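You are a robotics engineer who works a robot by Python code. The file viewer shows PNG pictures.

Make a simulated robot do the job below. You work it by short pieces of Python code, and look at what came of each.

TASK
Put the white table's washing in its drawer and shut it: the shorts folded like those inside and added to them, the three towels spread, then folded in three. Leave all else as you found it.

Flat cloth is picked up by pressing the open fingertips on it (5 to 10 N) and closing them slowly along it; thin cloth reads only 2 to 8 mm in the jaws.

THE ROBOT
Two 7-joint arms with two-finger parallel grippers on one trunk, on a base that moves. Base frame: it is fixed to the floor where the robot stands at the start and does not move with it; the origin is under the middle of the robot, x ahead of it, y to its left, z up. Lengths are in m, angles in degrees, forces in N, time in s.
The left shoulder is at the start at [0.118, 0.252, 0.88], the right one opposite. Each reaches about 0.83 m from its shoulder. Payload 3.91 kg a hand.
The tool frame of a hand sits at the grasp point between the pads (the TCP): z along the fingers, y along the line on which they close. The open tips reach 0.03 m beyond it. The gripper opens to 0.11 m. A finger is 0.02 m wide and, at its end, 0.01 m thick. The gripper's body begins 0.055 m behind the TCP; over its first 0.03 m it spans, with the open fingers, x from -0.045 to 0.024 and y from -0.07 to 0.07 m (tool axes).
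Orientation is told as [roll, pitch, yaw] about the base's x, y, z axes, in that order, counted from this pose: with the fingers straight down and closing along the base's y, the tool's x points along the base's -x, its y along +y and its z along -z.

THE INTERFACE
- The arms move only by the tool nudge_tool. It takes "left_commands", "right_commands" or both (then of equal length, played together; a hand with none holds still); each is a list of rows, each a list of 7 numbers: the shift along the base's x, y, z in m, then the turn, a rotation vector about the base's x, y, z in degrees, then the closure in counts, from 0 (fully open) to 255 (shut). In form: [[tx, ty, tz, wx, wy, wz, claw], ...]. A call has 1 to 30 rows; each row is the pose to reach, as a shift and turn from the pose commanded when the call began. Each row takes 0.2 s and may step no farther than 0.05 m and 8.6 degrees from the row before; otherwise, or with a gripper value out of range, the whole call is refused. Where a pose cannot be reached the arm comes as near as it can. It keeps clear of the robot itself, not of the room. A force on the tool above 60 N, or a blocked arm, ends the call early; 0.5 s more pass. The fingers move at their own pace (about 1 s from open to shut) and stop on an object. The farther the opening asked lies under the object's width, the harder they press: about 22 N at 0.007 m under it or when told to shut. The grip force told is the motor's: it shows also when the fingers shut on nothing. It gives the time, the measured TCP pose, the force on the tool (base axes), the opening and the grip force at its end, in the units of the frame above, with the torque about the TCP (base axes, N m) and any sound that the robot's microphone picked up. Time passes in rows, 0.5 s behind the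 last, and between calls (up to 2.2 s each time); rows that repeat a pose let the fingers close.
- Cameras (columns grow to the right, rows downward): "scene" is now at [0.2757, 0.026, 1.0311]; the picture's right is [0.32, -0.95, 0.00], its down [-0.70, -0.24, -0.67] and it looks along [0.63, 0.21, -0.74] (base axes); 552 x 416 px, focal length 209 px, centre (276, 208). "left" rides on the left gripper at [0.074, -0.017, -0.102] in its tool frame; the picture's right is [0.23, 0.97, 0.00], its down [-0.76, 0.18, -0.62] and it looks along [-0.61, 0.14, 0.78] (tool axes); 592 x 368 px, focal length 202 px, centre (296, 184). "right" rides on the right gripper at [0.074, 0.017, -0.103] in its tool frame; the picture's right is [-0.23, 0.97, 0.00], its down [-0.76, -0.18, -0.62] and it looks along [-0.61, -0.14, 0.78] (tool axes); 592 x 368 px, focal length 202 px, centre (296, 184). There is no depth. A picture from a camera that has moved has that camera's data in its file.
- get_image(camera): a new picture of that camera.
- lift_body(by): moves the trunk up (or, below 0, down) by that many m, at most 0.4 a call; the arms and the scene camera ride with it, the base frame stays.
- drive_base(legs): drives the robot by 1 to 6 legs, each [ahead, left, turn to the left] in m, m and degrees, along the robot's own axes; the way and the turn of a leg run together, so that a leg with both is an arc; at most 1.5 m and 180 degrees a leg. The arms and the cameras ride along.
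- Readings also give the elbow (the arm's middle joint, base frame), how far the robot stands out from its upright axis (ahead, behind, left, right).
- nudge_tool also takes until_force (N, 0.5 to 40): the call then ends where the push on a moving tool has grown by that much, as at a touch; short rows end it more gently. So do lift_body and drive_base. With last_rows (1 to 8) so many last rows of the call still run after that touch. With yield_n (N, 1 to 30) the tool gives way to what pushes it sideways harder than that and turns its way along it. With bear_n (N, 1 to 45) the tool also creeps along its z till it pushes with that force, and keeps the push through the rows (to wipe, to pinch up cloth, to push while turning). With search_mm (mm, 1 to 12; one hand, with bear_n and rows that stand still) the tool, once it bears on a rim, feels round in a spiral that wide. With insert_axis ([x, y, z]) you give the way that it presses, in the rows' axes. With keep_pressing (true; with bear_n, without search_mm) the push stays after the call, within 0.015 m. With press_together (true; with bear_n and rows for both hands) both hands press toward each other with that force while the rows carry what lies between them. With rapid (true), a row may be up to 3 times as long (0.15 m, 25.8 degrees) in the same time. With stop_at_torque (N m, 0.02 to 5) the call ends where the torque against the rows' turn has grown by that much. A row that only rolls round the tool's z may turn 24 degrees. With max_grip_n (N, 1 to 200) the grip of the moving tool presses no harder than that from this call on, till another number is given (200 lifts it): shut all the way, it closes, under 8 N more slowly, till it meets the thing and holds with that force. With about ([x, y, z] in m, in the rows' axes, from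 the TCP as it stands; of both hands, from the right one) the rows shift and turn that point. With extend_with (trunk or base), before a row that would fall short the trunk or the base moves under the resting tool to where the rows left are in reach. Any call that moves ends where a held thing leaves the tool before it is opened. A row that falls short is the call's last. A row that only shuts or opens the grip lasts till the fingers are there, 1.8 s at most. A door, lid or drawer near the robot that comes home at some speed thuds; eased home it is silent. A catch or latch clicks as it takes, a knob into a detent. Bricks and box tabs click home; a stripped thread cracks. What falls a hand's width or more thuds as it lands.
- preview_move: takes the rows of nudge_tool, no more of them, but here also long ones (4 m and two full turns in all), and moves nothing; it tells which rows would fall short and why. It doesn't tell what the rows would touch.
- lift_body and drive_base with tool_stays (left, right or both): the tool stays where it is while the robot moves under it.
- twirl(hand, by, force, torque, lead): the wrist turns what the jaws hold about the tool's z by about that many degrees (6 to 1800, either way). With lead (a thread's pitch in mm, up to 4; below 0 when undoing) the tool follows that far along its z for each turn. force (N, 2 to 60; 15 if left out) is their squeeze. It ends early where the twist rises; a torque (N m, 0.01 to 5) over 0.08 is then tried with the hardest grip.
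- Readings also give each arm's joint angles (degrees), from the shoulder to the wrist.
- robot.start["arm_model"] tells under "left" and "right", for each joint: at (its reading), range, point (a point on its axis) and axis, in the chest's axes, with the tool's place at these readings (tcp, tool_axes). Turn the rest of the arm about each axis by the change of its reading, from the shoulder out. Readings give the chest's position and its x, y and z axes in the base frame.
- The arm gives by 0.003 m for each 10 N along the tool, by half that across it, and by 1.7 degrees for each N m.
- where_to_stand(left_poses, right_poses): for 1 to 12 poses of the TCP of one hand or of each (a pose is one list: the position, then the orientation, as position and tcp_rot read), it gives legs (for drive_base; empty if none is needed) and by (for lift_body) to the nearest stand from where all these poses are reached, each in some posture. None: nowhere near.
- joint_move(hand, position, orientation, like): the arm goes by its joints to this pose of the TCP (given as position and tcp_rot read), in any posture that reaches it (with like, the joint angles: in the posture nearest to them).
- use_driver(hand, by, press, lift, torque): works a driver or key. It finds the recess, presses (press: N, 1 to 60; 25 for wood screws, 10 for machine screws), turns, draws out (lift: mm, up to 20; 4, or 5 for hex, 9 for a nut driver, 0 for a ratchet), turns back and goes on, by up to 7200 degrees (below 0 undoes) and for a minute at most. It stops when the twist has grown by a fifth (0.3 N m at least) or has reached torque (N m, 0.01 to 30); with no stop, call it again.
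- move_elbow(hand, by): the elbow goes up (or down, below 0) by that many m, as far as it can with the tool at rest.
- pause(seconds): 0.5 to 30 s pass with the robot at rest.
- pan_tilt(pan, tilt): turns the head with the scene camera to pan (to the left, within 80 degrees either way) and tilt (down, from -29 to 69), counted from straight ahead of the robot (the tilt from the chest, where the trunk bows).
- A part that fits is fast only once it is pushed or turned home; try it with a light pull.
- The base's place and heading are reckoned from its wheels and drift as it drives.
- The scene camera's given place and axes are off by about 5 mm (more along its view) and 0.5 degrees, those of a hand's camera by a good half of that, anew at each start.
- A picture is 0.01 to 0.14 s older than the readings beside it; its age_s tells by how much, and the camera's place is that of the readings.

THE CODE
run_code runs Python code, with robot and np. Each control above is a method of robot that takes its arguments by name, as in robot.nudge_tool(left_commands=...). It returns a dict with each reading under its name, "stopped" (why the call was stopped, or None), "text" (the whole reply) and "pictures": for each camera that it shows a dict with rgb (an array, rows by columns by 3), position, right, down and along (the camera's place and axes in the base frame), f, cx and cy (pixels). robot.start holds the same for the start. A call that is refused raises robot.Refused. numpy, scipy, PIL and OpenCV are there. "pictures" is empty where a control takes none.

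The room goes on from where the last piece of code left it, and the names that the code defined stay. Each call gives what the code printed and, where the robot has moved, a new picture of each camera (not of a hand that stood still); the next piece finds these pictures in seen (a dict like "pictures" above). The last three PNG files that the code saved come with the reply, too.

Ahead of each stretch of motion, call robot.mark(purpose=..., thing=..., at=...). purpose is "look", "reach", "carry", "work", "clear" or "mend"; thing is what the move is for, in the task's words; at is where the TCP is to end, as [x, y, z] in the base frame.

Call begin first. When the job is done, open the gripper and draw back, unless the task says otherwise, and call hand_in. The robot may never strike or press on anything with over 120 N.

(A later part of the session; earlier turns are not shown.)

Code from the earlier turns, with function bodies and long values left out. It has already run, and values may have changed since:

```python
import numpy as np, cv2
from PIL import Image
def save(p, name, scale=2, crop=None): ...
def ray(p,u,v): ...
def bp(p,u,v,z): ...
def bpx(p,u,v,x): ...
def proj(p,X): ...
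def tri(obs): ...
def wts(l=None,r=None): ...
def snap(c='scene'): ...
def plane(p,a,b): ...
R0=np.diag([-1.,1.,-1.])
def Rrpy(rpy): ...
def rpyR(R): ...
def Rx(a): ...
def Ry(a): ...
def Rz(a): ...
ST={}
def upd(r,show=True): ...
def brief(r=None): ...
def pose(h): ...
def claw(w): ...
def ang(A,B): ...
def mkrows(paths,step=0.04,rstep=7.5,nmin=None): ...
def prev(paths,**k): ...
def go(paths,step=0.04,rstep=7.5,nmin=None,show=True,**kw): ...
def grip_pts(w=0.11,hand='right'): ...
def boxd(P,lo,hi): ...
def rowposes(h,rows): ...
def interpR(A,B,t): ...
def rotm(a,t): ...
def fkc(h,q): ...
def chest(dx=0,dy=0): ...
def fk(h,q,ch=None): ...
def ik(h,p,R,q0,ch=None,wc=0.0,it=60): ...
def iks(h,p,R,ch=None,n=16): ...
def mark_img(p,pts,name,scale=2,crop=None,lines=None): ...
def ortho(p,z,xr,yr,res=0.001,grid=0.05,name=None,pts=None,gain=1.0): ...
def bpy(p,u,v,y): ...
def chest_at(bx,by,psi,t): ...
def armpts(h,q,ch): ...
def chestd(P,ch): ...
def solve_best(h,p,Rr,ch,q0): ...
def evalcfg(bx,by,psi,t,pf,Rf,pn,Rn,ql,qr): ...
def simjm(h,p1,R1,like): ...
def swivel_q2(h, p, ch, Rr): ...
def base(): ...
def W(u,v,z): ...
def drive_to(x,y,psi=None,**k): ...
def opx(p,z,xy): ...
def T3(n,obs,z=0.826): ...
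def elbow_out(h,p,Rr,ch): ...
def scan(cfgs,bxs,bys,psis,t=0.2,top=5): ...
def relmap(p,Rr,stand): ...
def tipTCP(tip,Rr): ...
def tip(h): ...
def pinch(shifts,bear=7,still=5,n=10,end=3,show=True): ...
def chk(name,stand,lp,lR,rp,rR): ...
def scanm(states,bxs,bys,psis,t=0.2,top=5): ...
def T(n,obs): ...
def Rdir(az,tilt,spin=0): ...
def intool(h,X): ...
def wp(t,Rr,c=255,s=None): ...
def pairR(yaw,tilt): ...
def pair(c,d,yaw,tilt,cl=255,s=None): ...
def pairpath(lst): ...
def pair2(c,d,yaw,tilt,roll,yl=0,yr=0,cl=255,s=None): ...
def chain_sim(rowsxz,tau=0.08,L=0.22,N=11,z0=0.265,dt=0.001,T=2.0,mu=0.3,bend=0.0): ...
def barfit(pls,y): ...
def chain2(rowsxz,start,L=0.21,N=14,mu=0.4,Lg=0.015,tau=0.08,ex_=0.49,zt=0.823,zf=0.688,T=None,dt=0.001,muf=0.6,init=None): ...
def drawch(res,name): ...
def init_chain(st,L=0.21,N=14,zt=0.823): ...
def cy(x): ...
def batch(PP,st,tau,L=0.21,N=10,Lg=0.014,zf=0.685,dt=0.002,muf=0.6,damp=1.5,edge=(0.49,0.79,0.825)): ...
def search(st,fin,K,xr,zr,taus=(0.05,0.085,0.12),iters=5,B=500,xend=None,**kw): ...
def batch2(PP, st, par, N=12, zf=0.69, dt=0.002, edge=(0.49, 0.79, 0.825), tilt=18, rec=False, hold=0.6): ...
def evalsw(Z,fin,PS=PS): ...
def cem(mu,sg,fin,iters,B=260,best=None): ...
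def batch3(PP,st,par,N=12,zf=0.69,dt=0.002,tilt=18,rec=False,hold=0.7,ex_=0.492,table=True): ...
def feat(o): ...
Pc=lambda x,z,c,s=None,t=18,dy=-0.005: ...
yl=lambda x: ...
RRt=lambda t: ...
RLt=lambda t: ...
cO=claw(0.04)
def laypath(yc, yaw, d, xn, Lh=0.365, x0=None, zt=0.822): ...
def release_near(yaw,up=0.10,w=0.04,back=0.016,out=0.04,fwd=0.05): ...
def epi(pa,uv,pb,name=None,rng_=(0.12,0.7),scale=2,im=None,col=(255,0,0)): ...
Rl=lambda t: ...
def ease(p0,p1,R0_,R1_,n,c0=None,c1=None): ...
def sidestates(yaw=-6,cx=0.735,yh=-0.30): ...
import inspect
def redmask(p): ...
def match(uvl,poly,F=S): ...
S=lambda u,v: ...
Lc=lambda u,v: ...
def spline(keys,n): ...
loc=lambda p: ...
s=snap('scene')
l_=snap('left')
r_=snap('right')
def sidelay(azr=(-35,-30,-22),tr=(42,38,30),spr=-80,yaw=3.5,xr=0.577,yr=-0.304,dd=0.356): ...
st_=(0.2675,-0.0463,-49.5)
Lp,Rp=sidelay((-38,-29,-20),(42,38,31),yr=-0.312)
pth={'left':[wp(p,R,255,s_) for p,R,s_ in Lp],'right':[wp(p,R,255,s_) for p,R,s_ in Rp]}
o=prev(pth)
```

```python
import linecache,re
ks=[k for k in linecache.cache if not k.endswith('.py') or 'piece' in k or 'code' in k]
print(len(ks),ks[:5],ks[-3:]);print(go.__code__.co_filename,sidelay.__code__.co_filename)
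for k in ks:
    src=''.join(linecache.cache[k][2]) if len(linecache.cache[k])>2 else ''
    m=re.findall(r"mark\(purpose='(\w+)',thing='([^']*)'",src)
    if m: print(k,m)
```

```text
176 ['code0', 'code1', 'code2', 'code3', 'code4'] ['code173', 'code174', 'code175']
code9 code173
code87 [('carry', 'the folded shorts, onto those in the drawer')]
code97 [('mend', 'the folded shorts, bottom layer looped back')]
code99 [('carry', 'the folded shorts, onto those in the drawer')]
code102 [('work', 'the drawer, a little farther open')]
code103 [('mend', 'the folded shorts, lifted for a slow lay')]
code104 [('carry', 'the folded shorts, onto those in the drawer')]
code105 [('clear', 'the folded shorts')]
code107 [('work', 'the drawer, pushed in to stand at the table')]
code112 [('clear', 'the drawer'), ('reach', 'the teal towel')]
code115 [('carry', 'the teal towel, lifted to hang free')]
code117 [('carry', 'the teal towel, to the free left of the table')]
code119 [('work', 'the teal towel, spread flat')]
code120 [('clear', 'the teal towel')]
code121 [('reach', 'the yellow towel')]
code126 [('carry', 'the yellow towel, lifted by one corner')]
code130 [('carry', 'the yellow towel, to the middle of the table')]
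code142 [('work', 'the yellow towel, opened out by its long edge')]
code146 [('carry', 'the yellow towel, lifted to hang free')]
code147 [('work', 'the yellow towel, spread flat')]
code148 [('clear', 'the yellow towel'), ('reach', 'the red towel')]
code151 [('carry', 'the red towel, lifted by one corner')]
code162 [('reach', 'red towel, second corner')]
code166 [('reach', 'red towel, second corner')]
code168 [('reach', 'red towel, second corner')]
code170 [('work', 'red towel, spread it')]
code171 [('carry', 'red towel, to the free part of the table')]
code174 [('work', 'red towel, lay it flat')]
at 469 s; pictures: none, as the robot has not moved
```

```python
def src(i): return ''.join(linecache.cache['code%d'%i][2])
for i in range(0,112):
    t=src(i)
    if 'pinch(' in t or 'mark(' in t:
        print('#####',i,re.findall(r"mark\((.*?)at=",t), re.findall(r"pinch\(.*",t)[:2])
```

```text
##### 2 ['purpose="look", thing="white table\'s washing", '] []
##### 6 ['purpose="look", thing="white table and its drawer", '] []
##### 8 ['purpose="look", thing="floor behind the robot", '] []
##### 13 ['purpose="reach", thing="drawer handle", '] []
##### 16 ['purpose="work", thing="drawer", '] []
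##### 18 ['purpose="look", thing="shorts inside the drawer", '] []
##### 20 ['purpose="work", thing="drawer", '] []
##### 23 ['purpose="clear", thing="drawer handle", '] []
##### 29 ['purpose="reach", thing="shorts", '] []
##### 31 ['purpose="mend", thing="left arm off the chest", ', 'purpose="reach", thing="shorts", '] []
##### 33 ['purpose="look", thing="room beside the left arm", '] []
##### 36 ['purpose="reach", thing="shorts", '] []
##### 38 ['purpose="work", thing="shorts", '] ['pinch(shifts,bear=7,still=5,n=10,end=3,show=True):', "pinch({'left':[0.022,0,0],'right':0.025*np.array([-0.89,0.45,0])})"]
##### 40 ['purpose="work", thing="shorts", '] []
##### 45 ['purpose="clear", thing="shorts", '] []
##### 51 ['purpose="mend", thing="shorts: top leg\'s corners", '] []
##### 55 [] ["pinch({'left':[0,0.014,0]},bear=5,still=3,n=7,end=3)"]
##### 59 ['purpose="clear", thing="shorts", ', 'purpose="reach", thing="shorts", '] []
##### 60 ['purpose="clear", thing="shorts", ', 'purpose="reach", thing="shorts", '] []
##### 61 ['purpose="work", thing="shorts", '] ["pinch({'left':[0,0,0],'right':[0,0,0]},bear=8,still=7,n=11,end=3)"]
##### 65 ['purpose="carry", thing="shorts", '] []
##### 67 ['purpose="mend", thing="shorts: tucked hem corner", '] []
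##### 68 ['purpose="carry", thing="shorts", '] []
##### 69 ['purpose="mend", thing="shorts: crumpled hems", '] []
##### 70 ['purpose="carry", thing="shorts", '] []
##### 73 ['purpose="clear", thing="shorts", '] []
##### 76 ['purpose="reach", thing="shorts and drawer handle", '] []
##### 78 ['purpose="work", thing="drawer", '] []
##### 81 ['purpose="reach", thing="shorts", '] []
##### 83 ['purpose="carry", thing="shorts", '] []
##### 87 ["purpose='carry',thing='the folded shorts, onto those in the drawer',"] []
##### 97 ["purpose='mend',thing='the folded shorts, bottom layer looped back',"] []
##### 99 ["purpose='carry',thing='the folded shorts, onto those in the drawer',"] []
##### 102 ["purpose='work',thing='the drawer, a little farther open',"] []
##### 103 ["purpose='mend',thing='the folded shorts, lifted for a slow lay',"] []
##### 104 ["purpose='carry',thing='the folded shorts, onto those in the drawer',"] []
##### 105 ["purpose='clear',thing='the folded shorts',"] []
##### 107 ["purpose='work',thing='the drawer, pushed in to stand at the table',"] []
at 469 s; pictures: none, as the robot has not moved
```

```python
print(ST['stands out'],ST['trunk travel left (down, up)'])
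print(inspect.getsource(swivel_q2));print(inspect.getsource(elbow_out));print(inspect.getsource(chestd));print(cO)
s=snap('scene');r_=snap('right')
save(r_,'r.png',4,(0,150,200,368));save(s,'s.png',4,(350,270,552,380))
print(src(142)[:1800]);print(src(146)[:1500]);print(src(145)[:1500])
```

```text
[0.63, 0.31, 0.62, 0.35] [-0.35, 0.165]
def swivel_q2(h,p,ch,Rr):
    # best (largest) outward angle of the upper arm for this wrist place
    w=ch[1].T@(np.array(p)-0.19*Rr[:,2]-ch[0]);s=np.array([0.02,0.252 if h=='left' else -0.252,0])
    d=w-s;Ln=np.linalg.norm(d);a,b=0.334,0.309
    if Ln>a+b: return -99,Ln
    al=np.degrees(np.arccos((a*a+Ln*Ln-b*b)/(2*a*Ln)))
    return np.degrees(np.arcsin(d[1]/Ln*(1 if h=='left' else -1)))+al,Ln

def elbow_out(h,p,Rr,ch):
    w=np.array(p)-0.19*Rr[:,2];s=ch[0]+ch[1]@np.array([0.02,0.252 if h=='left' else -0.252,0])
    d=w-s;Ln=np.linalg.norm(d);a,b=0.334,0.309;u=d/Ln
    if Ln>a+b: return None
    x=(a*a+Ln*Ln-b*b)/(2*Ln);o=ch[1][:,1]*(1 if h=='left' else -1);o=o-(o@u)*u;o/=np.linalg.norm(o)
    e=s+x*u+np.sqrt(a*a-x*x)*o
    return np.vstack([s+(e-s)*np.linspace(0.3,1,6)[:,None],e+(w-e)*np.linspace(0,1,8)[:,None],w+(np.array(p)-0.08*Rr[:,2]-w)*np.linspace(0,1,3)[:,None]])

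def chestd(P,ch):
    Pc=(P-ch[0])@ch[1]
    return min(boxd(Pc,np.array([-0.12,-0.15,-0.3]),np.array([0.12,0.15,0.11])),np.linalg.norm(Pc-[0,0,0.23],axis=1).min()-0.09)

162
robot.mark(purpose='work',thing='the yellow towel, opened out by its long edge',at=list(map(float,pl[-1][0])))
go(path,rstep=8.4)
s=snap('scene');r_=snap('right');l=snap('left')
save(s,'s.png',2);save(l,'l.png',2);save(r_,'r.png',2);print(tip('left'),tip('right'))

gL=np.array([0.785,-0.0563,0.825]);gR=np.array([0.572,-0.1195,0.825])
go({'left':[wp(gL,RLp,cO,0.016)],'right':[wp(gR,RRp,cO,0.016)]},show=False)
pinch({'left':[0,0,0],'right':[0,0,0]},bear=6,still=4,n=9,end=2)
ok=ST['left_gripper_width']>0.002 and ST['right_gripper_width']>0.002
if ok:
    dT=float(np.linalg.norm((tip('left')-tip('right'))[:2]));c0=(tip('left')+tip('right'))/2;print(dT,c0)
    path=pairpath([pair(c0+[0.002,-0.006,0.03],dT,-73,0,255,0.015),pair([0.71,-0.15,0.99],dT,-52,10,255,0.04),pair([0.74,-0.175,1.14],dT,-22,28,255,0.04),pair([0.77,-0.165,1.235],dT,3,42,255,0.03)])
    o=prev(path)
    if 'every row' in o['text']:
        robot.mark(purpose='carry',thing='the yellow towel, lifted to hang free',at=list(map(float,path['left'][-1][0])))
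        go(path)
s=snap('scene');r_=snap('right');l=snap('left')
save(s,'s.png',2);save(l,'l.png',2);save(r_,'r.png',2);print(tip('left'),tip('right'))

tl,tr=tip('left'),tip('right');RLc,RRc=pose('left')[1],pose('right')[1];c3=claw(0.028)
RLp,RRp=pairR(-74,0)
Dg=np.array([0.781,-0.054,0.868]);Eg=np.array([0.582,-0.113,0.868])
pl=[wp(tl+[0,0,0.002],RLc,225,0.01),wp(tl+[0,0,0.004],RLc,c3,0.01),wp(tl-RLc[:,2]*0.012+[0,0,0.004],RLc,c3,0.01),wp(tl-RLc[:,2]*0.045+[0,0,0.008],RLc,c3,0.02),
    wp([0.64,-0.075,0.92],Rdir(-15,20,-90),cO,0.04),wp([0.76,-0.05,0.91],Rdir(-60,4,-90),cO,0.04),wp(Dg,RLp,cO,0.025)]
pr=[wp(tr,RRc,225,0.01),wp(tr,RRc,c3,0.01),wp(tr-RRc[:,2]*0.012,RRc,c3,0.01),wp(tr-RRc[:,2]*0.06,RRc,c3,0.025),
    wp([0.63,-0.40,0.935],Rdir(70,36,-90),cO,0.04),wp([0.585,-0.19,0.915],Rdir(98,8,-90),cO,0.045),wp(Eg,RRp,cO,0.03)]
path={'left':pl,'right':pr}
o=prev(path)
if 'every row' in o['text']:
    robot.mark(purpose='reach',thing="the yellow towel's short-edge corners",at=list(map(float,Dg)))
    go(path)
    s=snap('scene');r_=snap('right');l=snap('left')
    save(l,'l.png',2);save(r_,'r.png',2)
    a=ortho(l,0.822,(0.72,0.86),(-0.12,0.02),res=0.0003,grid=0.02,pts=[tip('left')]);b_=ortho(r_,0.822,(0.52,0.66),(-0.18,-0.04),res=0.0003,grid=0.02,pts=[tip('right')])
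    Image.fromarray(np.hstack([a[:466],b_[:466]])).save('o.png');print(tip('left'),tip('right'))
at 469 s; pictures: r.png, s.png
```

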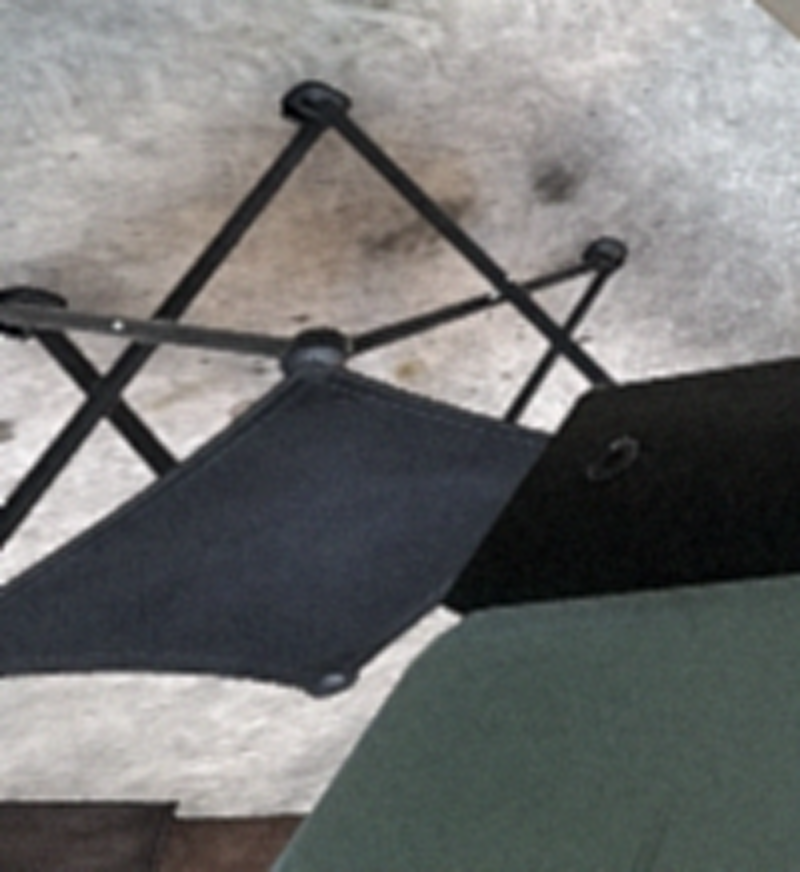

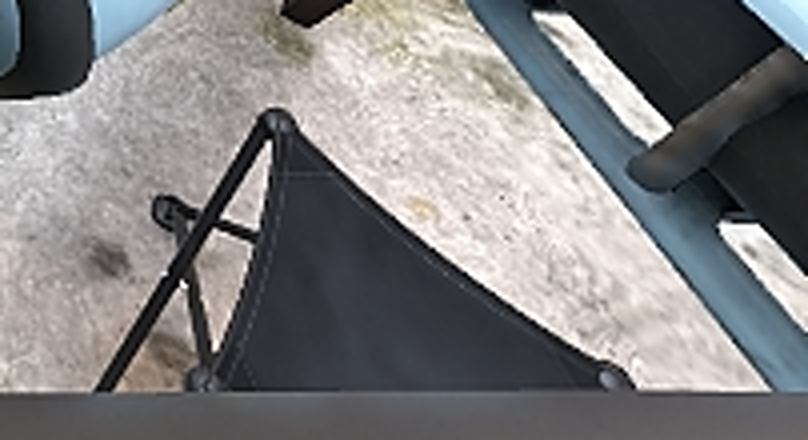

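```python
S=lambda u,v:(s,350+u/4,270+v/4);Rc=lambda u,v:(r_,u/4,150+v/4)
T('top near',[S(205,380),Rc(313,355)]);T('top far2',[S(612,375),Rc(333,680)]);T('foot2',[S(168,210),Rc(605,253)])
print('foot1',bp(*Rc(315,100),0.01),'foot3',bp(*Rc(25,310),0.01),'top',bp(*S(277,122),0.40))
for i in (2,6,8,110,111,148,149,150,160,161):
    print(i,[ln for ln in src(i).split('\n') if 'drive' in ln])
```

```text
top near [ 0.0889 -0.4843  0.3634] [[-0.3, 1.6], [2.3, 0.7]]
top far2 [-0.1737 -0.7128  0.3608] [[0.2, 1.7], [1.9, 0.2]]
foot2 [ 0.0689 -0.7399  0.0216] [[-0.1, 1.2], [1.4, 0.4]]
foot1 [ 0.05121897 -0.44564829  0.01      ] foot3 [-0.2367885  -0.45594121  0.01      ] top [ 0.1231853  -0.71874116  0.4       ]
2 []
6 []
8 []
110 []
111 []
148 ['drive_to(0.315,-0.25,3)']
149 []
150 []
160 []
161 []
at 469 s; pictures: none, as the robot has not moved
```

```python
def pst(x,yc,z,tilt,yaw=3.5,d=0.218):
    RL,RR=pairR(yaw,tilt);e=Rz(yaw)@np.array([0,d/2,0]);c=np.array([x,yc,z]);return [('left',c+e,RL),('right',c-e,RR)]
yc=-0.415
stA=[pst(0.575,yc,0.822,0),pst(0.445,yc-0.008,0.93,0),pst(0.595,yc,0.835,-25)]
stB=[pst(0.745,yc+0.01,0.822,0),pst(0.64,yc,0.93,15),pst(0.53,yc,0.838,30)]
for st in (stA,stB,stA+stB):
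    print('--');scanm(st,[0.06,0.10,0.14,0.18],[-0.24,-0.21,-0.18],[3,-7,-15,-22,-30],top=4)
```

```text
--
   | 7.0 | 0.1 | -0.21 | -15 | q2 [13, 31] L [0.46, 0.48] a0.22 c0.23 | q2 [7, 48] L [0.39, 0.36] a0.22 c0.14 | q2 [10, 12] L [0.55, 0.59] a0.22 c0.27
   | 6.3 | 0.1 | -0.24 | -15 | q2 [18, 28] L [0.44, 0.48] a0.22 c0.24 | q2 [12, 43] L [0.37, 0.35] a0.22 c0.13 | q2 [15, 9] L [0.53, 0.59] a0.22 c0.27
   | 2.6 | 0.14 | -0.18 | -22 | q2 [17, 28] L [0.43, 0.48] a0.22 c0.22 | q2 [6, 46] L [0.37, 0.36] a0.22 c0.11 | q2 [18, 9] L [0.5, 0.59] a0.22 c0.27
   | 2.1 | 0.1 | -0.18 | -15 | q2 [8, 34] L [0.48, 0.48] a0.22 c0.23 | q2 [2, 52] L [0.42, 0.36] a0.22 c0.15 | q2 [5, 14] L [0.56, 0.6] a0.22 c0.26
--
   | 1.5 | 0.14 | -0.24 | -15 | q2 [15, 5] L [0.54, 0.61] a0.22 c0.27 | q2 [17, 32] L [0.42, 0.45] a0.22 c0.20 | q2 [6, 50] L [0.33, 0.29] a0.22 c0.11
   | 1.4 | 0.14 | -0.21 | -15 | q2 [10, 7] L [0.56, 0.61] a0.22 c0.27 | q2 [12, 35] L [0.45, 0.45] a0.22 c0.21 | q2 [1, 55] L [0.36, 0.29] a0.22 c0.11
   | -1.1 | 0.14 | -0.24 | -7 | q2 [1, 21] L [0.58, 0.57] a0.22 c0.26 | q2 [7, 44] L [0.46, 0.41] a0.22 c0.20 | q2 [-1, 62] L [0.36, 0.25] a0.22 c0.10
   | -1.6 | 0.18 | -0.18 | -22 | q2 [19, 4] L [0.51, 0.6] a0.22 c0.27 | q2 [15, 33] L [0.41, 0.45] a0.22 c0.19 | q2 [-2, 55] L [0.35, 0.29] a0.22 c0.09
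--
   | 0.3 | 0.14 | -0.21 | -15 | q2 [12, 36] L [0.44, 0.44] a0.22 c0.22 | q2 [4, 53] L [0.37, 0.32] a0.22 c0.10 | q2 [12, 19] L [0.51, 0.55] a0.22 c0.26 | q2 [10, 7] L [0.56, 0.61] a0.22 c0.27 | q2 [12, 35] L [0.45, 0.45] a0.22 c0.21 | q2 [1, 55] L [0.36, 0.29] a0.22 c0.11
   | -1.2 | 0.14 | -0.24 | -15 | q2 [18, 33] L [0.41, 0.44] a0.22 c0.22 | q2 [9, 48] L [0.35, 0.31] a0.22 c0.09 | q2 [18, 16] L [0.5, 0.55] a0.22 c0.26 | q2 [15, 5] L [0.54, 0.61] a0.22 c0.27 | q2 [17, 32] L [0.42, 0.45] a0.22 c0.20 | q2 [6, 50] L [0.33, 0.29] a0.22 c0.11
   | -1.6 | 0.14 | -0.24 | -7 | q2 [7, 45] L [0.45, 0.4] a0.22 c0.22 | q2 [1, 60] L [0.38, 0.28] a0.22 c0.09 | q2 [5, 30] L [0.53, 0.51] a0.22 c0.25 | q2 [1, 21] L [0.58, 0.57] a0.22 c0.26 | q2 [7, 44] L [0.46, 0.41] a0.22 c0.20 | q2 [-1, 62] L [0.36, 0.25] a0.22 c0.10
   | -3.1 | 0.14 | -0.18 | -15 | q2 [7, 40] L [0.46, 0.44] a0.22 c0.22 | q2 [-1, 57] L [0.4, 0.33] a0.22 c0.11 | q2 [7, 22] L [0.53, 0.56] a0.22 c0.25 | q2 [4, 9] L [0.58, 0.61] a0.22 c0.26 | q2 [7, 39] L [0.47, 0.46] a0.22 c0.21 | q2 [-3, 60] L [0.39, 0.3] a0.22 c0.12
at 469 s; pictures: none, as the robot has not moved
```

```python
def xf(stand_from,stand_to,p,R):
    """the pose that, held at stand_from, rides to (p,R) at stand_to"""
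    a=np.array([*stand_from[:2],0]);b=np.array([*stand_to[:2],0]);M=Rz(stand_from[2]-stand_to[2])
    return a+M@(np.array(p,float)-b),M@R
def here():
    b,ps=base();return (b[0],b[1],ps)
stR=(0.13,-0.20,-18)
RLv,RRv=pairR(3.5,0)
hl,hRl=xf(here(),stR,[0.575,-0.30,0.93],RLv);hr,hRr=xf(here(),stR,[0.59,-0.515,0.93],RRv);print(hl,hr)
tl,tr=tip('left'),tip('right');RLc,RRc=pose('left')[1],pose('right')[1]
cl=claw(0.022);cr=claw(0.03);er=Rz(-20)@np.array([1.,0,0])
pl=[wp(tl,RLc,228,0.01),wp(tl-RLc[:,2]*0.002,RLc,cl,0.01),wp(tl-RLc[:,2]*0.012+[0,0.004,0],RLc,cl,0.015),wp(tl-RLc[:,2]*0.03+[0,0.012,0],RLc,cl,0.022),wp(tl-RLc[:,2]*0.06+[0,0.012,0.01],RLc,cl,0.03)]
pr=[wp(tr-er*0.004,RRc,222,0.01),wp(tr-er*0.010,RRc,cr,0.01),wp(tr-er*0.015+[0,0,0.004],RRc,cr,0.015),wp(tr-er*0.02+[0,0,0.022],RRc,cr,0.022),wp(tr-er*0.024+[0,0,0.05],RRc,cr,0.03)]
n=23
a0=pl[-1][0]+0.03*RLc[:,2];b0=pr[-1][0]+0.03*RRc[:,2]
for i in range(1,n+1):
    t=i/n;u=0.35*t+0.65*t*t*(3-2*t);uz=1-(1-t)**2.5
    f=lambda p0,p1:np.array([*(p0[:2]+(p1[:2]-p0[:2])*u),p0[2]+(p1[2]-p0[2])*uz])
    pl.append(wp(f(a0,hl),interpR(RLc,hRl,u),cl+(cO-cl)*u,0.05))
    pr.append(wp(f(b0,hr),Rdir(-20+(-28+20)*t,31*(1-u),-80+170*t),cr+(cO-cr)*u,0.05))
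print(ang(pr[-1][1],hRr),ang(RRc,Rdir(-20,31,-80)))
pth={'left':pl,'right':pr};o=prev(pth,rstep=8.5)
```

```text
[ 0.59477502 -0.36367588  0.93      ] [ 0.49522743 -0.55483099  0.93      ]
1.7809685371091505e-16 1.3377181785722592
rows 30
every row is in reach
at 469 s; pictures: scene
```

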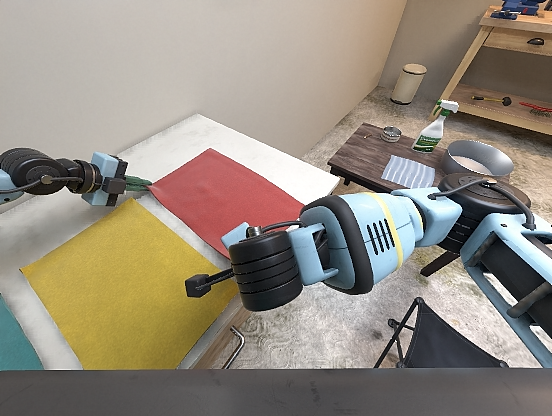

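```python
robot.mark(purpose='clear',thing='red towel',at=pl[-1][0].tolist())
r=go(pth,rstep=8.5)
```

```text
l [0.5944, -0.3637, 0.9593] [0.2, 0.2, -118.0] F [-0.1, 0.7, -0.1] w 0.0406 g 0.1 q [168.5, 4.5, -135.7, 104.1, -40.4, 52.8, 172.6] el [0.6648, -0.1149, 1.318]
  r [0.4952, -0.555, 0.9601] [-0.3, 0.1, 62.1] F [-0.2, -0.4, -0.4] w 0.0394 g 0.0 q [125.7, 33.8, -85.8, 95.1, 94.4, -96.4, -49.9] el [0.19, -0.5892, 1.113]
  > left joints allow a turn about the tool's z of: [360.0, 0.0]
  > right joints allow a turn about the tool's z of: [220.0, -120.0]
  > robot x, y, heading: [0.2676, -0.0459, -49.5]
  > stops so far: 3
at 476 s; pictures: scene, right, left
```

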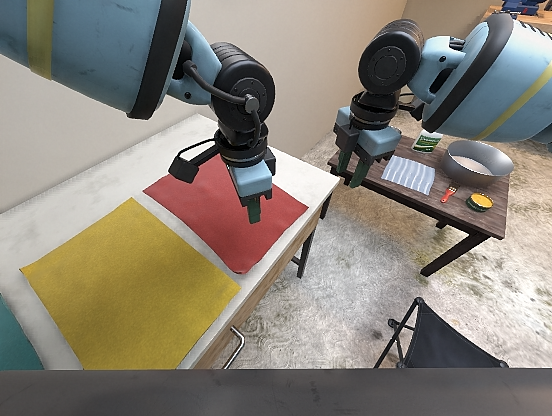

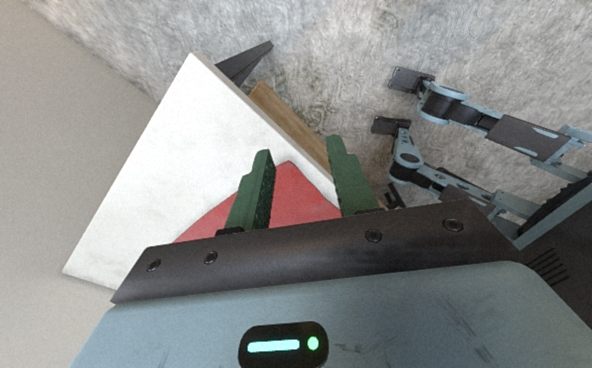

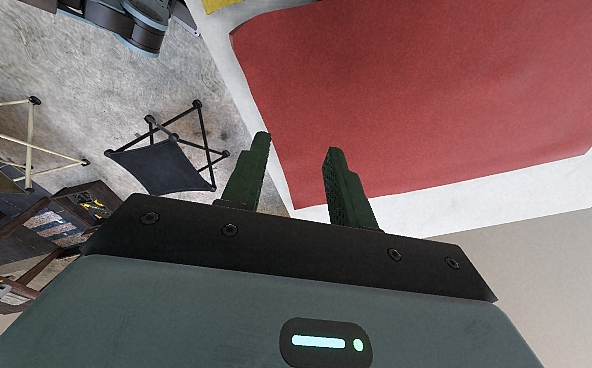

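```python
s=snap('scene');l_=snap('left');r_=snap('right')
save(s,'s.png',8,(190,215,290,295));save(l_,'l.png',8,(190,0,310,90))
a=ortho(l_,0.821,(0.5,1.0),(-0.62,-0.2),res=0.0007);b_=ortho(s,0.821,(0.5,1.0),(-0.62,-0.2),res=0.0007)
Image.fromarray(np.hstack([a,b_])).save('o.png')
```

```text
at 476 s; pictures: s.png, l.png, o.png
```

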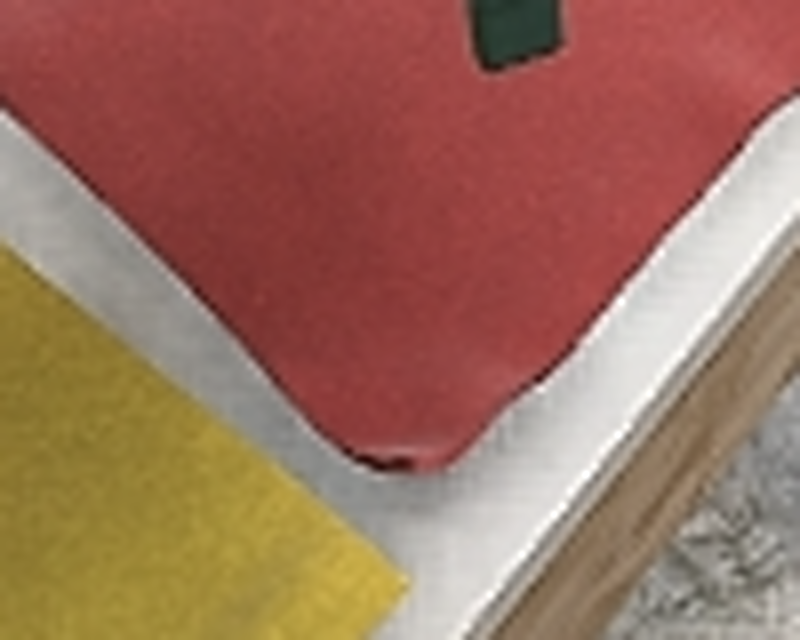

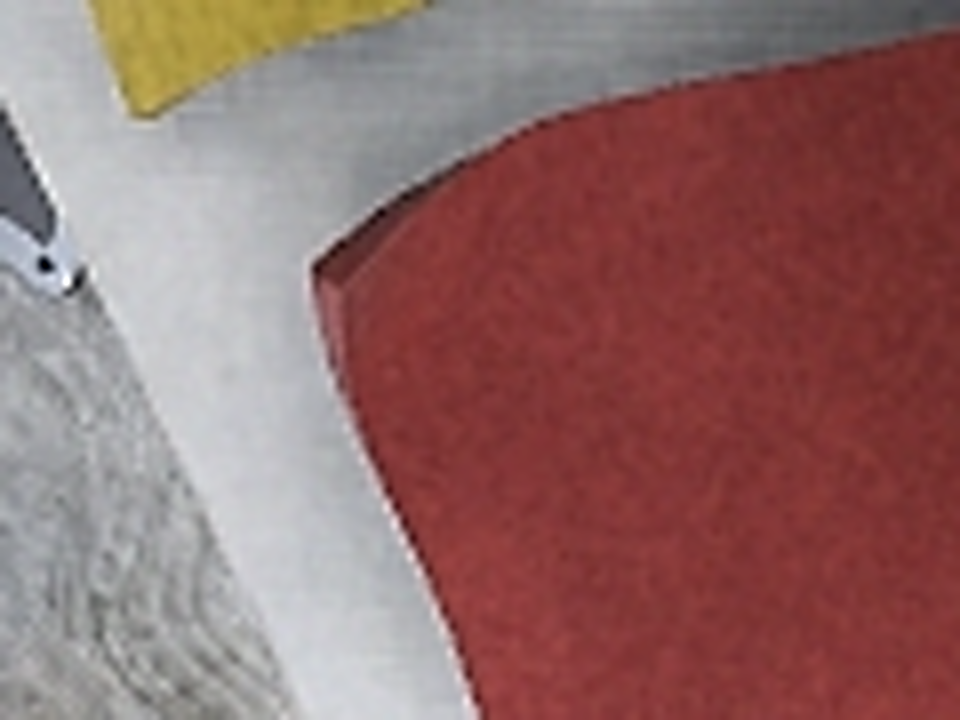

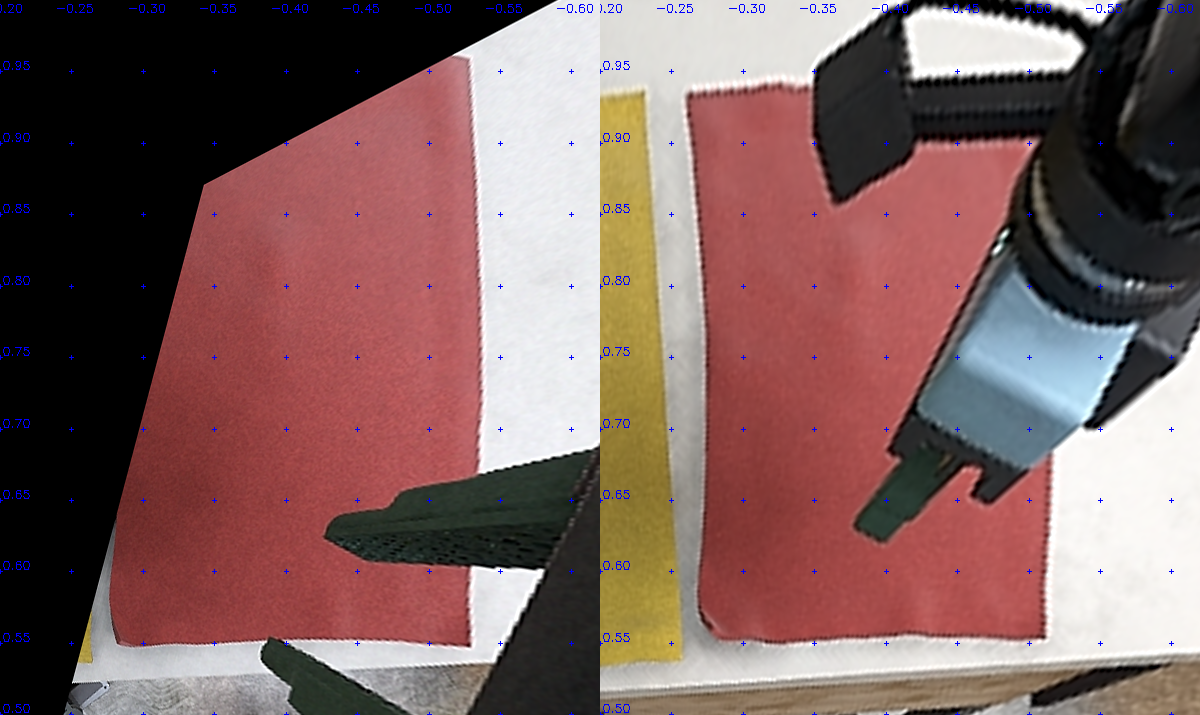

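```python
import types
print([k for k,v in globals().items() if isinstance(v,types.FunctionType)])
am=robot.start['arm_model']
for h in am: 
    print(h,am[h] if h=='left' else '')
print(ST['chest position'],ST['chest axes'])
```

```text
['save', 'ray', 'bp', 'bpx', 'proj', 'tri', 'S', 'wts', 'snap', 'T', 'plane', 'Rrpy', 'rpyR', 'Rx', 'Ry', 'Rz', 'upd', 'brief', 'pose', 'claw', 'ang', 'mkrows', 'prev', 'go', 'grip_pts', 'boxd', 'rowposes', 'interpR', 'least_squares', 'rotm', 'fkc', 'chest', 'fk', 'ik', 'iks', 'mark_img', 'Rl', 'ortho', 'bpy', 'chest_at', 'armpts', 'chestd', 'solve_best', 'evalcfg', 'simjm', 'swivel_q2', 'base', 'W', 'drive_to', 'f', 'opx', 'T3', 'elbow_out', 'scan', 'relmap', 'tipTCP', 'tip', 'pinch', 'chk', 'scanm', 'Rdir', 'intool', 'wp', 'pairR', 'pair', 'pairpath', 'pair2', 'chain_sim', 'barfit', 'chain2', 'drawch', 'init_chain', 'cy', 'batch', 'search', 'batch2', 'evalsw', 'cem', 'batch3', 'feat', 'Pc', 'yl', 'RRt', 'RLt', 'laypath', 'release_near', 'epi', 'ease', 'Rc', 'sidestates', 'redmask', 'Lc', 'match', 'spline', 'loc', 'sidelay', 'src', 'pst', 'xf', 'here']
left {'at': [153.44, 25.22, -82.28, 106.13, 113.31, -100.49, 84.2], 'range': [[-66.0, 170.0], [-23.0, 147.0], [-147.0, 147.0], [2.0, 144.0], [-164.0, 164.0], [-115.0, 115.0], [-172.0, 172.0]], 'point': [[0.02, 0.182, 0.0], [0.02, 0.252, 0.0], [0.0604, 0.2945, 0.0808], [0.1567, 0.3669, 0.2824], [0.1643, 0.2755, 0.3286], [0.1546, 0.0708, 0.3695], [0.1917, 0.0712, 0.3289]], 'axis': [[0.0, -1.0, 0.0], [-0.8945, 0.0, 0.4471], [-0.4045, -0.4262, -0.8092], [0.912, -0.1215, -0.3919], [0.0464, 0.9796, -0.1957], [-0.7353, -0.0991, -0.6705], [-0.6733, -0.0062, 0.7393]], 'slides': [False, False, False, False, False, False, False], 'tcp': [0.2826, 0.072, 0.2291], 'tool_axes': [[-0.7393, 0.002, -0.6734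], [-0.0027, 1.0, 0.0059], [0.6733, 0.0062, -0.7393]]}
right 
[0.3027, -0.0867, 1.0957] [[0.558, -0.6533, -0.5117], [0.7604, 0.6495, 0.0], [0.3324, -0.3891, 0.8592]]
at 476 s; pictures: none, as the robot has not moved
```

```python
def RH(h,yaw,tilt,splay=0,spin=None):
    sg=1 if h=='left' else -1
    return Rz(yaw)@Rx(-sg*splay)@Ry(-tilt)@Rz(-sg*90 if spin is None else spin)@R0
def follow(h,seq,stand,q0,t=0.2):
    ch=chest_at(*stand,t);q=np.array(q0,float)
    for p,R in seq:
        q,e,mg=ik(h,tipTCP(p,R),R,q,ch,wc=0.15,it=50);print('   ',np.round(p,3),np.round(q).astype(int),'e%.4f'%e,'m%.0f'%mg)
def foldseq(h,y,xe,yaw=3,spl=10,yw2=None):
    yw=yaw if yw2 is None else yw2
    return [([xe+0.045,y,0.822],RH(h,yw,0)),([xe-0.085,y,0.93],RH(h,yw,0,spl)),([xe+0.065,y,0.835],RH(h,yw,-25,0)),([xe+0.215,y,0.822],RH(h,yw,0)),([xe+0.11,y,0.93],RH(h,yw,15,spl/2)),([xe,y,0.838],RH(h,yw,30,spl))]
qL=ST['left_joint angles'];qF=[150,25,-100,100,120,-80,20]
for nm,q0 in(('now',qL),('flip',qF)):
    print(nm,'red');follow('left',foldseq('left',-0.295,0.52),stR,q0)
    print(nm,'red yaw-12');follow('left',foldseq('left',-0.295,0.52,yw2=-12),stR,q0)
    print(nm,'yellow');follow('left',foldseq('left',-0.025,0.505),(0.10,-0.13,3),q0)
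print('right');follow('right',foldseq('right',-0.505,0.53),stR,ST['right_joint angles'])
```

```text
now red
    [ 0.565 -0.295  0.822] [ 163   -7 -147  108  -38   33  171] e0.0038 m0
    [ 0.435 -0.295  0.93 ] [ 170    0 -131  133  -25   25  172] e0.1188 m0
    [ 0.585 -0.295  0.835] [ 140   14 -127   87  -39   67  159] e0.0000 m13
    [ 0.735 -0.295  0.822] [ 135   13 -122   72  -67   68  161] e0.0000 m11
    [ 0.63  -0.295  0.93 ] [ 170   -2 -147  110  -45   35  172] e0.0693 m0
    [ 0.52  -0.295  0.838] [ 170  -23 -141  132   24    0  149] e0.2051 m0
now red yaw-12
    [ 0.565 -0.295  0.822] [ 157    2 -139  108  -56   42  169] e0.0000 m3
    [ 0.435 -0.295  0.93 ] [ 170    6 -127  131  -42   32  172] e0.0607 m0
    [ 0.585 -0.295  0.835] [ 135   13 -120   83  -48   77  151] e0.0000 m21
    [ 0.735 -0.295  0.822] [ 130   15 -114   72  -74   73  148] e0.0000 m24
    [ 0.63  -0.295  0.93 ] [ 153   22 -116  110  -81   63  172] e0.0265 m0
    [ 0.52  -0.295  0.838] [  72   12  -62  136 -160  115  172] e0.0370 m0
now yellow
    [ 0.55  -0.025  0.822] [ 147   17 -129  109  -72   55  168] e0.0000 m4
    [ 0.42  -0.025  0.93 ] [ 170   27 -127  138  -60   45  172] e0.0173 m0
    [ 0.57  -0.025  0.835] [ 133   16 -117   81  -52   83  144] e0.0000 m28
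    [ 0.72  -0.025  0.822] [ 127   10 -110   62  -75   76  139] e0.0000 m33
    [ 0.615 -0.025  0.93 ] [ 140   29 -102  109  -89   74  170] e0.0000 m2
    [ 0.505 -0.025  0.838] [  71   25  -56  141 -151  114  168] e0.0000 m1
flip red
    [ 0.565 -0.295  0.822] [ 130   20 -107  108   94  -74   17] e0.0000 m36
    [ 0.435 -0.295  0.93 ] [136  20 -90 131  97 -78  43] e0.0000 m13
    [ 0.585 -0.295  0.835] [120  22 -97  87 115 -85  -7] e0.0000 m30
    [ 0.735 -0.295  0.822] [ 123   17 -101   72   95  -81  -15] e0.0000 m34
    [ 0.63  -0.295  0.93 ] [137  24 -97 109  87 -84  16] e0.0000 m31
    [ 0.52  -0.295  0.838] [ 132   10 -110  132   60  -88   59] e0.0000 m12
flip red yaw-12
    [ 0.565 -0.295  0.822] [ 129   20 -106  108   93  -75    2] e0.0000 m36
    [ 0.435 -0.295  0.93 ] [135  21 -89 130  99 -77  25] e0.0000 m14
    [ 0.585 -0.295  0.835] [ 123   17 -101   83  116  -89  -21] e0.0000 m26
    [ 0.735 -0.295  0.822] [ 124   17 -102   72   96  -80  -30] e0.0000 m35
    [ 0.63  -0.295  0.93 ] [135  27 -96 110  87 -81   1] e0.0000 m34
    [ 0.52  -0.295  0.838] [ 128   18 -108  136   53  -85   42] e0.0000 m8
flip yellow
    [ 0.55  -0.025  0.822] [ 129   26 -106  109   92  -76   -8] e0.0000 m35
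    [ 0.42  -0.025  0.93 ] [135  38 -89 138 102 -78  10] e0.0000 m6
    [ 0.57  -0.025  0.835] [ 124   19 -103   81  117  -91  -30] e0.0000 m24
    [ 0.72  -0.025  0.822] [ 123   11 -102   62   98  -81  -40] e0.0000 m34
    [ 0.615 -0.025  0.93 ] [135  30 -96 109  88 -79 -10] e0.0000 m35
    [ 0.505 -0.025  0.838] [ 124   33 -106  141   48  -81   27] e0.0000 m3
right
    [ 0.575 -0.505  0.822] [120  35 -96 100  88 -84 -45] e0.0000 m31
    [ 0.445 -0.505  0.93 ] [130  56 -88 127 106 -87 -39] e0.0000 m17
    [ 0.595 -0.505  0.835] [ 127   16 -111   66  115  -97  -64] e0.0000 m18
    [ 0.745 -0.505  0.822] [ 121    3 -103   38  101  -82  -78] e0.0000 m26
    [ 0.64  -0.505  0.93 ] [133  36 -96  97  93 -75 -49] e0.0000 m37
    [ 0.53  -0.505  0.838] [118  59 -98 132  60 -58 -27] e0.0000 m12
at 476 s; pictures: none, as the robot has not moved
```

```python
ph,Rh_=xf(here(),stR,[0.565,-0.295,0.885],RLv)
q1=simjm('left',tipTCP(ph,Rh_),Rh_,[132,22,-103,108,94,-74,17])
q0=np.array(ST['left_joint angles']);pr_,Rr_,ptsR=fk('right',ST['right_joint angles'])
RP=np.vstack([ptsR[5]+(pr_+0.03*Rr_[:,2]-ptsR[5])*t for t in np.linspace(0,1,6)]+[ptsR[3]+(ptsR[5]-ptsR[3])*t for t in np.linspace(0,1,6)])
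for t in np.linspace(0,1,11):
    p,R,pts=fk('left',q0*(1-t)+q1*t);P=np.array([p+0.03*R[:,2],p-0.07*R[:,2],p+R@[0.074,-0.017,-0.102],pts[5]])
    print(round(t,1),'min z',P[:,2].min().round(3),'to right arm',np.linalg.norm(P[:,None]-RP[None],axis=2).min().round(3),'chest',round(chestd(P,chest()),3))
```

```text
q1 [ 133.   21. -100.  108.   99.  -81.   16.] 0.0 34
   [ 0.594 -0.363  0.959] dev 0.0 el [ 0.67 -0.12  1.32]
   [ 0.515 -0.404  0.966] dev 0.089 el [ 0.68 -0.12  1.3 ]
   [ 0.472 -0.45   0.998] dev 0.155 el [ 0.7  -0.12  1.28]
   [ 0.472 -0.493  1.028] dev 0.191 el [ 0.72 -0.13  1.26]
   [ 0.504 -0.52   1.035] dev 0.196 el [ 0.73 -0.13  1.24]
   [ 0.548 -0.522  1.014] dev 0.173 el [ 0.75 -0.13  1.22]
   [ 0.582 -0.491  0.973] dev 0.129 el [ 0.76 -0.13  1.19]
   [ 0.595 -0.431  0.933] dev 0.072 el [ 0.77 -0.12  1.17]
   [ 0.589 -0.354  0.915] dev 0.0 el [ 0.78 -0.12  1.15]
0.0 min z 0.929 to right arm 0.215 chest 0.208
0.1 min z 0.934 to right arm 0.157 chest 0.214
0.2 min z 0.96 to right arm 0.118 chest 0.221
0.3 min z 0.993 to right arm 0.087 chest 0.23
0.4 min z 1.017 to right arm 0.048 chest 0.229
0.5 min z 1.013 to right arm 0.011 chest 0.227
0.6 min z 1.005 to right arm 0.042 chest 0.227
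0.7 min z 0.971 to right arm 0.079 chest 0.227
0.8 min z 0.931 to right arm 0.118 chest 0.227
0.9 min z 0.899 to right arm 0.167 chest 0.229
1.0 min z 0.885 to right arm 0.221 chest 0.218
at 476 s; pictures: none, as the robot has not moved
```

```python
def flipclear(p,R,like,RP):
    q1,e,mg=ik('left',tipTCP(p,R),R,like,wc=0.1);m=[];dv=[];p0=pose('left')[0];p1=tipTCP(p,R);u=p1-p0;Ln=np.linalg.norm(u);u/=Ln
    for t in np.linspace(0,1,21):
        pp,RR,pts=fk('left',q0*(1-t)+q1*t);P=np.array([pp+0.03*RR[:,2],pp-0.07*RR[:,2]+0.05*RR[:,1],pp-0.07*RR[:,2]-0.05*RR[:,1],pp+RR@[0.074,-0.017,-0.102],pts[5]])
        m.append(np.linalg.norm(P[:,None]-RP[None],axis=2).min());dv.append(np.linalg.norm(pp-p0-np.clip((pp-p0)@u,0,Ln)*u))
    return np.round(q1),round(e,4),'clear %.3f dev %.3f'%(min(m),max(dv))
psi=base()[1]
for u,v,z,tl in[(0.45,0.2,0.93,0),(0.45,0.3,0.93,0),(0.55,0.3,0.95,0),(0.55,0.3,0.95,20),(0.6,0.25,0.97,30),(0.42,0.35,0.95,0)]:
    print(u,v,z,tl,flipclear(W(u,v,z),RH('left',psi+15,tl),[132,30,-100,105,90,-74,0],RP))
```

```text
0.45 0.2 0.93 0 (array([137.,  47., -98., 117., 102., -89.,  -6.]), np.float64(0.0), 'clear 0.053 dev 0.182')
0.45 0.3 0.93 0 (array([138.,  62., -99., 117., 100., -92., -21.]), np.float64(0.0), 'clear 0.076 dev 0.203')
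0.55 0.3 0.95 0 (array([ 138.,   49., -101.,   92.,  101.,  -92.,  -33.]), np.float64(0.0), 'clear 0.058 dev 0.257')
0.55 0.3 0.95 20 (array([137.,  56., -98., 111.,  82., -85., -20.]), np.float64(0.0), 'clear 0.065 dev 0.219')
0.6 0.25 0.97 30 (array([137.,  46., -98., 107.,  73., -83., -13.]), np.float64(0.0), 'clear 0.049 dev 0.219')
0.42 0.35 0.95 0 (array([139.,  72., -96., 120., 101., -97., -26.]), np.float64(0.0), 'clear 0.083 dev 0.224')
at 476 s; pictures: none, as the robot has not moved
```

```python
tr=tip('right');RRc=pose('right')[1];t1=tr+Rz(psi)@[-0.01,-0.17,0.02]
pth={'right':ease(tr,t1,RRc,RRc,7,cO,cO)}
o=prev(pth)
if 'every row is in reach' in o['text']:
    robot.mark(purpose='mend',thing='left wrist at its limit: room to change its posture',at=pth['right'][-1][0].tolist())
    go(pth,show=False)
    robot.mark(purpose='reach',thing='red towel, near corners',at=[0.575,-0.30,0.96])
    r=drive_to(*stR)
```

```text
rows 7
every row is in reach
  l [0.578, -0.2907, 0.9599] [0.2, 0.2, -85.7] F [-0.6, 0.5, -0.3] w 0.0406 g 0.2 q [169.0, 4.7, -135.4, 104.0, -40.2, 53.3, 172.5] el [0.5049, -0.041, 1.316]
  r [0.5362, -0.6647, 0.9802] [-0.5, 0.1, 94.3] F [0.1, -0.5, -0.1] w 0.0394 g 0.0 q [127.6, 55.8, -84.0, 97.8, 95.0, -100.4, -68.8] el [0.25, -0.767, 1.11]
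  > robot x, y, heading: [0.1269, -0.1973, -17.4]
  > stops so far: 3
at 480 s; pictures: scene, right, left
```

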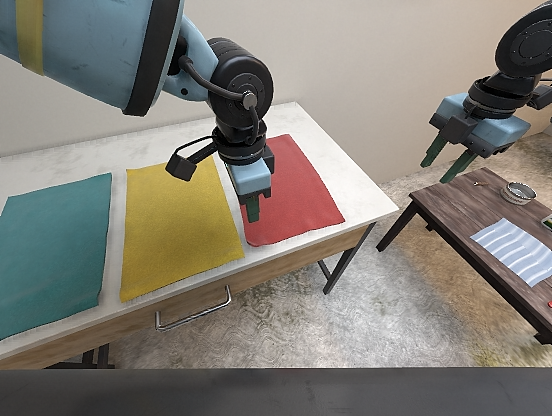

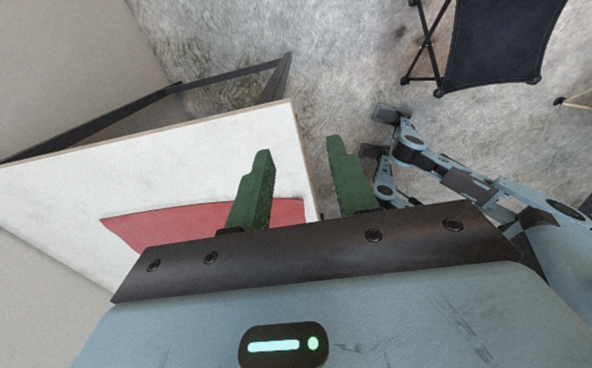

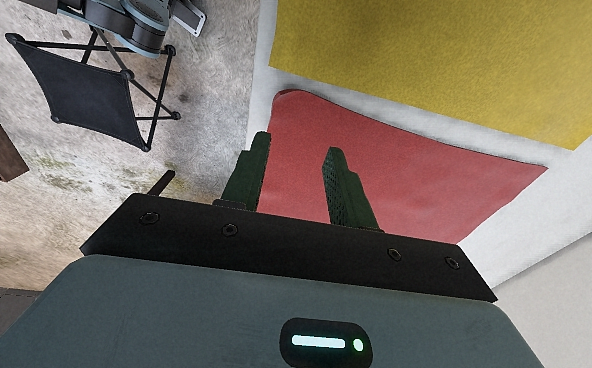

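```python
s=snap('scene');l_=snap('left');r_=snap('right')
a=ortho(l_,0.821,(0.48,1.0),(-0.62,-0.2),res=0.0007);b_=ortho(s,0.821,(0.48,1.0),(-0.62,-0.2),res=0.0007)
Image.fromarray(np.hstack([a,b_])).save('o.png')
q0=np.array(ST['left_joint angles']);pr_,Rr_,ptsR=fk('right',ST['right_joint angles'])
RP=np.vstack([ptsR[5]+(pr_+0.03*Rr_[:,2]-ptsR[5])*t for t in np.linspace(0,1,6)]+[ptsR[3]+(ptsR[5]-ptsR[3])*t for t in np.linspace(0,1,6)])
for z in(0.875,0.89): print(flipclear([0.567,-0.295,z],RH('left',1,0),[133,21,-100,108,99,-81,16],RP))
```

```text
(array([ 131.,   20., -100.,  106.,   98.,  -82.,   14.]), np.float64(0.0), 'clear 0.165 dev 0.201')
(array([133.,  20., -99., 106., 100., -83.,  13.]), np.float64(0.0), 'clear 0.163 dev 0.205')
at 480 s; pictures: o.png
```

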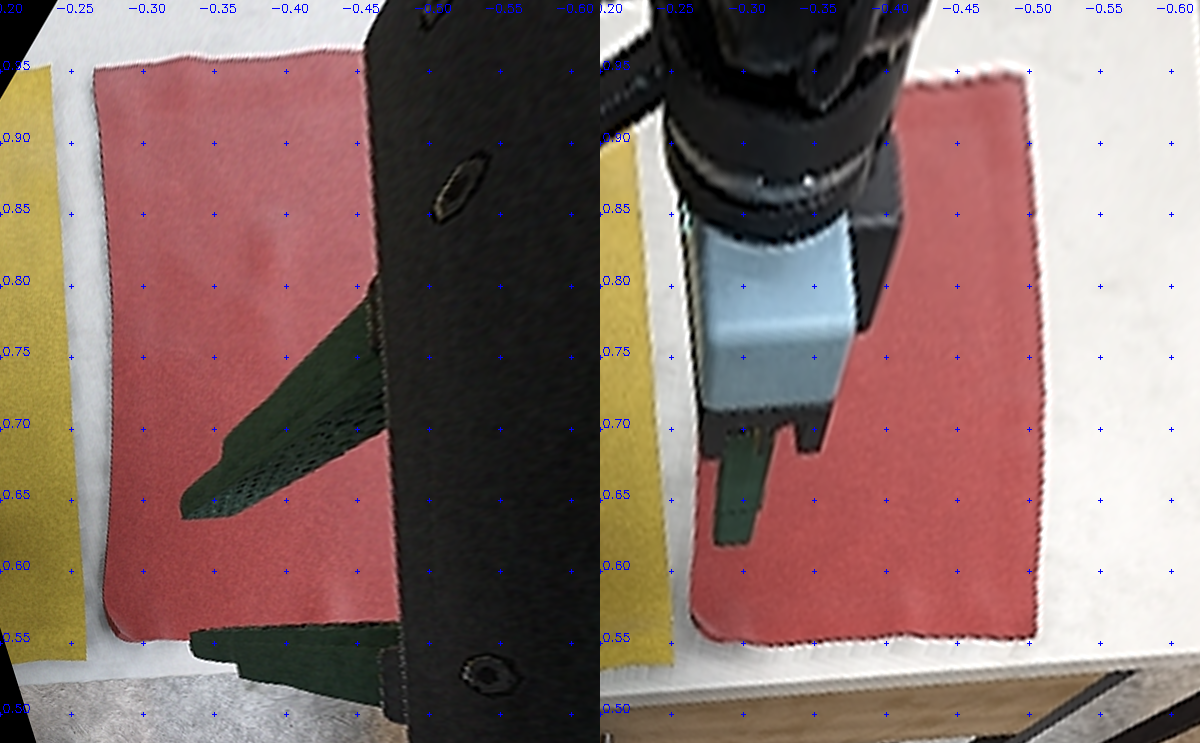

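```python
Rt=RH('left',1,0);pt=tipTCP([0.568,-0.288,0.872],Rt)
robot.mark(purpose='reach',thing='red towel, near corners',at=pt.tolist())
try:
    r=upd(robot.joint_move(hand='left',position=pt.tolist(),orientation=[float(x) for x in rpyR(Rt)],like=[131.,20.,-100.,106.,98.,-82.,14.]))
except robot.Refused as e: print('refused',e)
```

```text
l [0.5672, -0.2886, 0.902] [0.1, 0.2, -89.1] F [-0.4, 0.2, -0.3] w 0.0406 g 0.0 q [130.7, 20.6, -99.4, 107.5, 97.0, -81.8, 13.6] el [0.6051, 0.0151, 1.1328]
  r [0.5362, -0.6648, 0.9801] [-0.5, 0.1, 94.3] F [0.2, -0.7, -0.2] w 0.0394 g 0.2 q [127.5, 55.8, -84.1, 97.8, 95.0, -100.3, -68.8] el [0.25, -0.767, 1.11]
  > robot x, y, heading: [0.1268, -0.1975, -17.4]
  > stops so far: 3
at 485 s; pictures: scene, left
```

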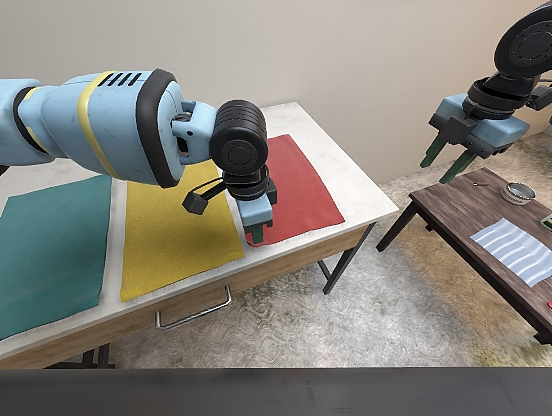

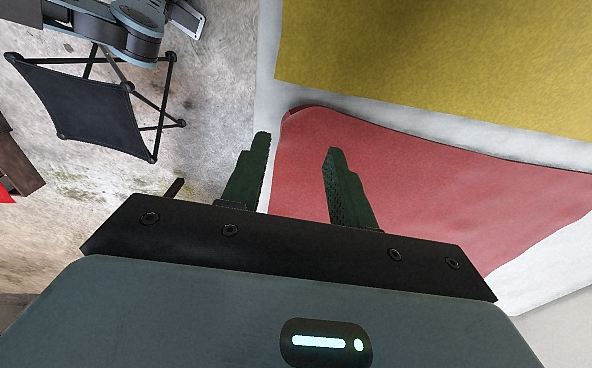

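```python
RRt_=RH('right',1,0)
pth={'right':ease(tip('right'),[0.571,-0.497,0.868],pose('right')[1],RRt_,9,cO,cO)}
robot.mark(purpose='reach',thing='red towel, near corners',at=pth['right'][-1][0].tolist())
go(pth)
def cornerviews(z=0.821,w=0.06,name='o.png',gain=1.0):
    global l_,r_,s
    l_=snap('left');r_=snap('right');s=snap('scene');ims=[]
    for h,p in(('left',l_),('right',r_)):
        t=tip(h);c=np.round(t[:2]/0.01)*0.01
        ims.append(ortho(p,z,(c[0]-w,c[0]+w+1e-6),(c[1]-w,c[1]+w+1e-6),res=w/280,grid=0.02,pts=[t],gain=gain)[:560,:560]);print(h,t.round(4),'top-left',(c+w).round(3),'res',w/280)
    Image.fromarray(np.hstack(ims)).save(name)
cornerviews()
```

```text
l [0.5674, -0.2888, 0.9021] [0.2, 0.1, -89.0] F [-0.5, 0.3, -0.2] w 0.0406 g 0.1 q [130.9, 20.6, -99.3, 107.5, 97.1, -81.9, 13.7] el [0.6051, 0.0151, 1.1328]
  r [0.5707, -0.4974, 0.898] [-0.1, 0.1, 91.2] F [0.1, -0.9, 0.0] w 0.0394 g 0.1 q [120.0, 36.6, -87.6, 102.9, 89.4, -91.9, -42.1] el [0.3471, -0.7088, 1.078]
  > right joints allow a turn about the tool's z of: [210.0, -130.0]
  > robot x, y, heading: [0.1268, -0.1975, -17.4]
  > stops so far: 3
left [ 0.5675 -0.2887  0.8721] top-left [ 0.63 -0.23] res 0.00021428571428571427
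right [ 0.5708 -0.4975  0.868 ] top-left [ 0.63 -0.44] res 0.00021428571428571427
at 487 s; pictures: scene, right, o.png
```

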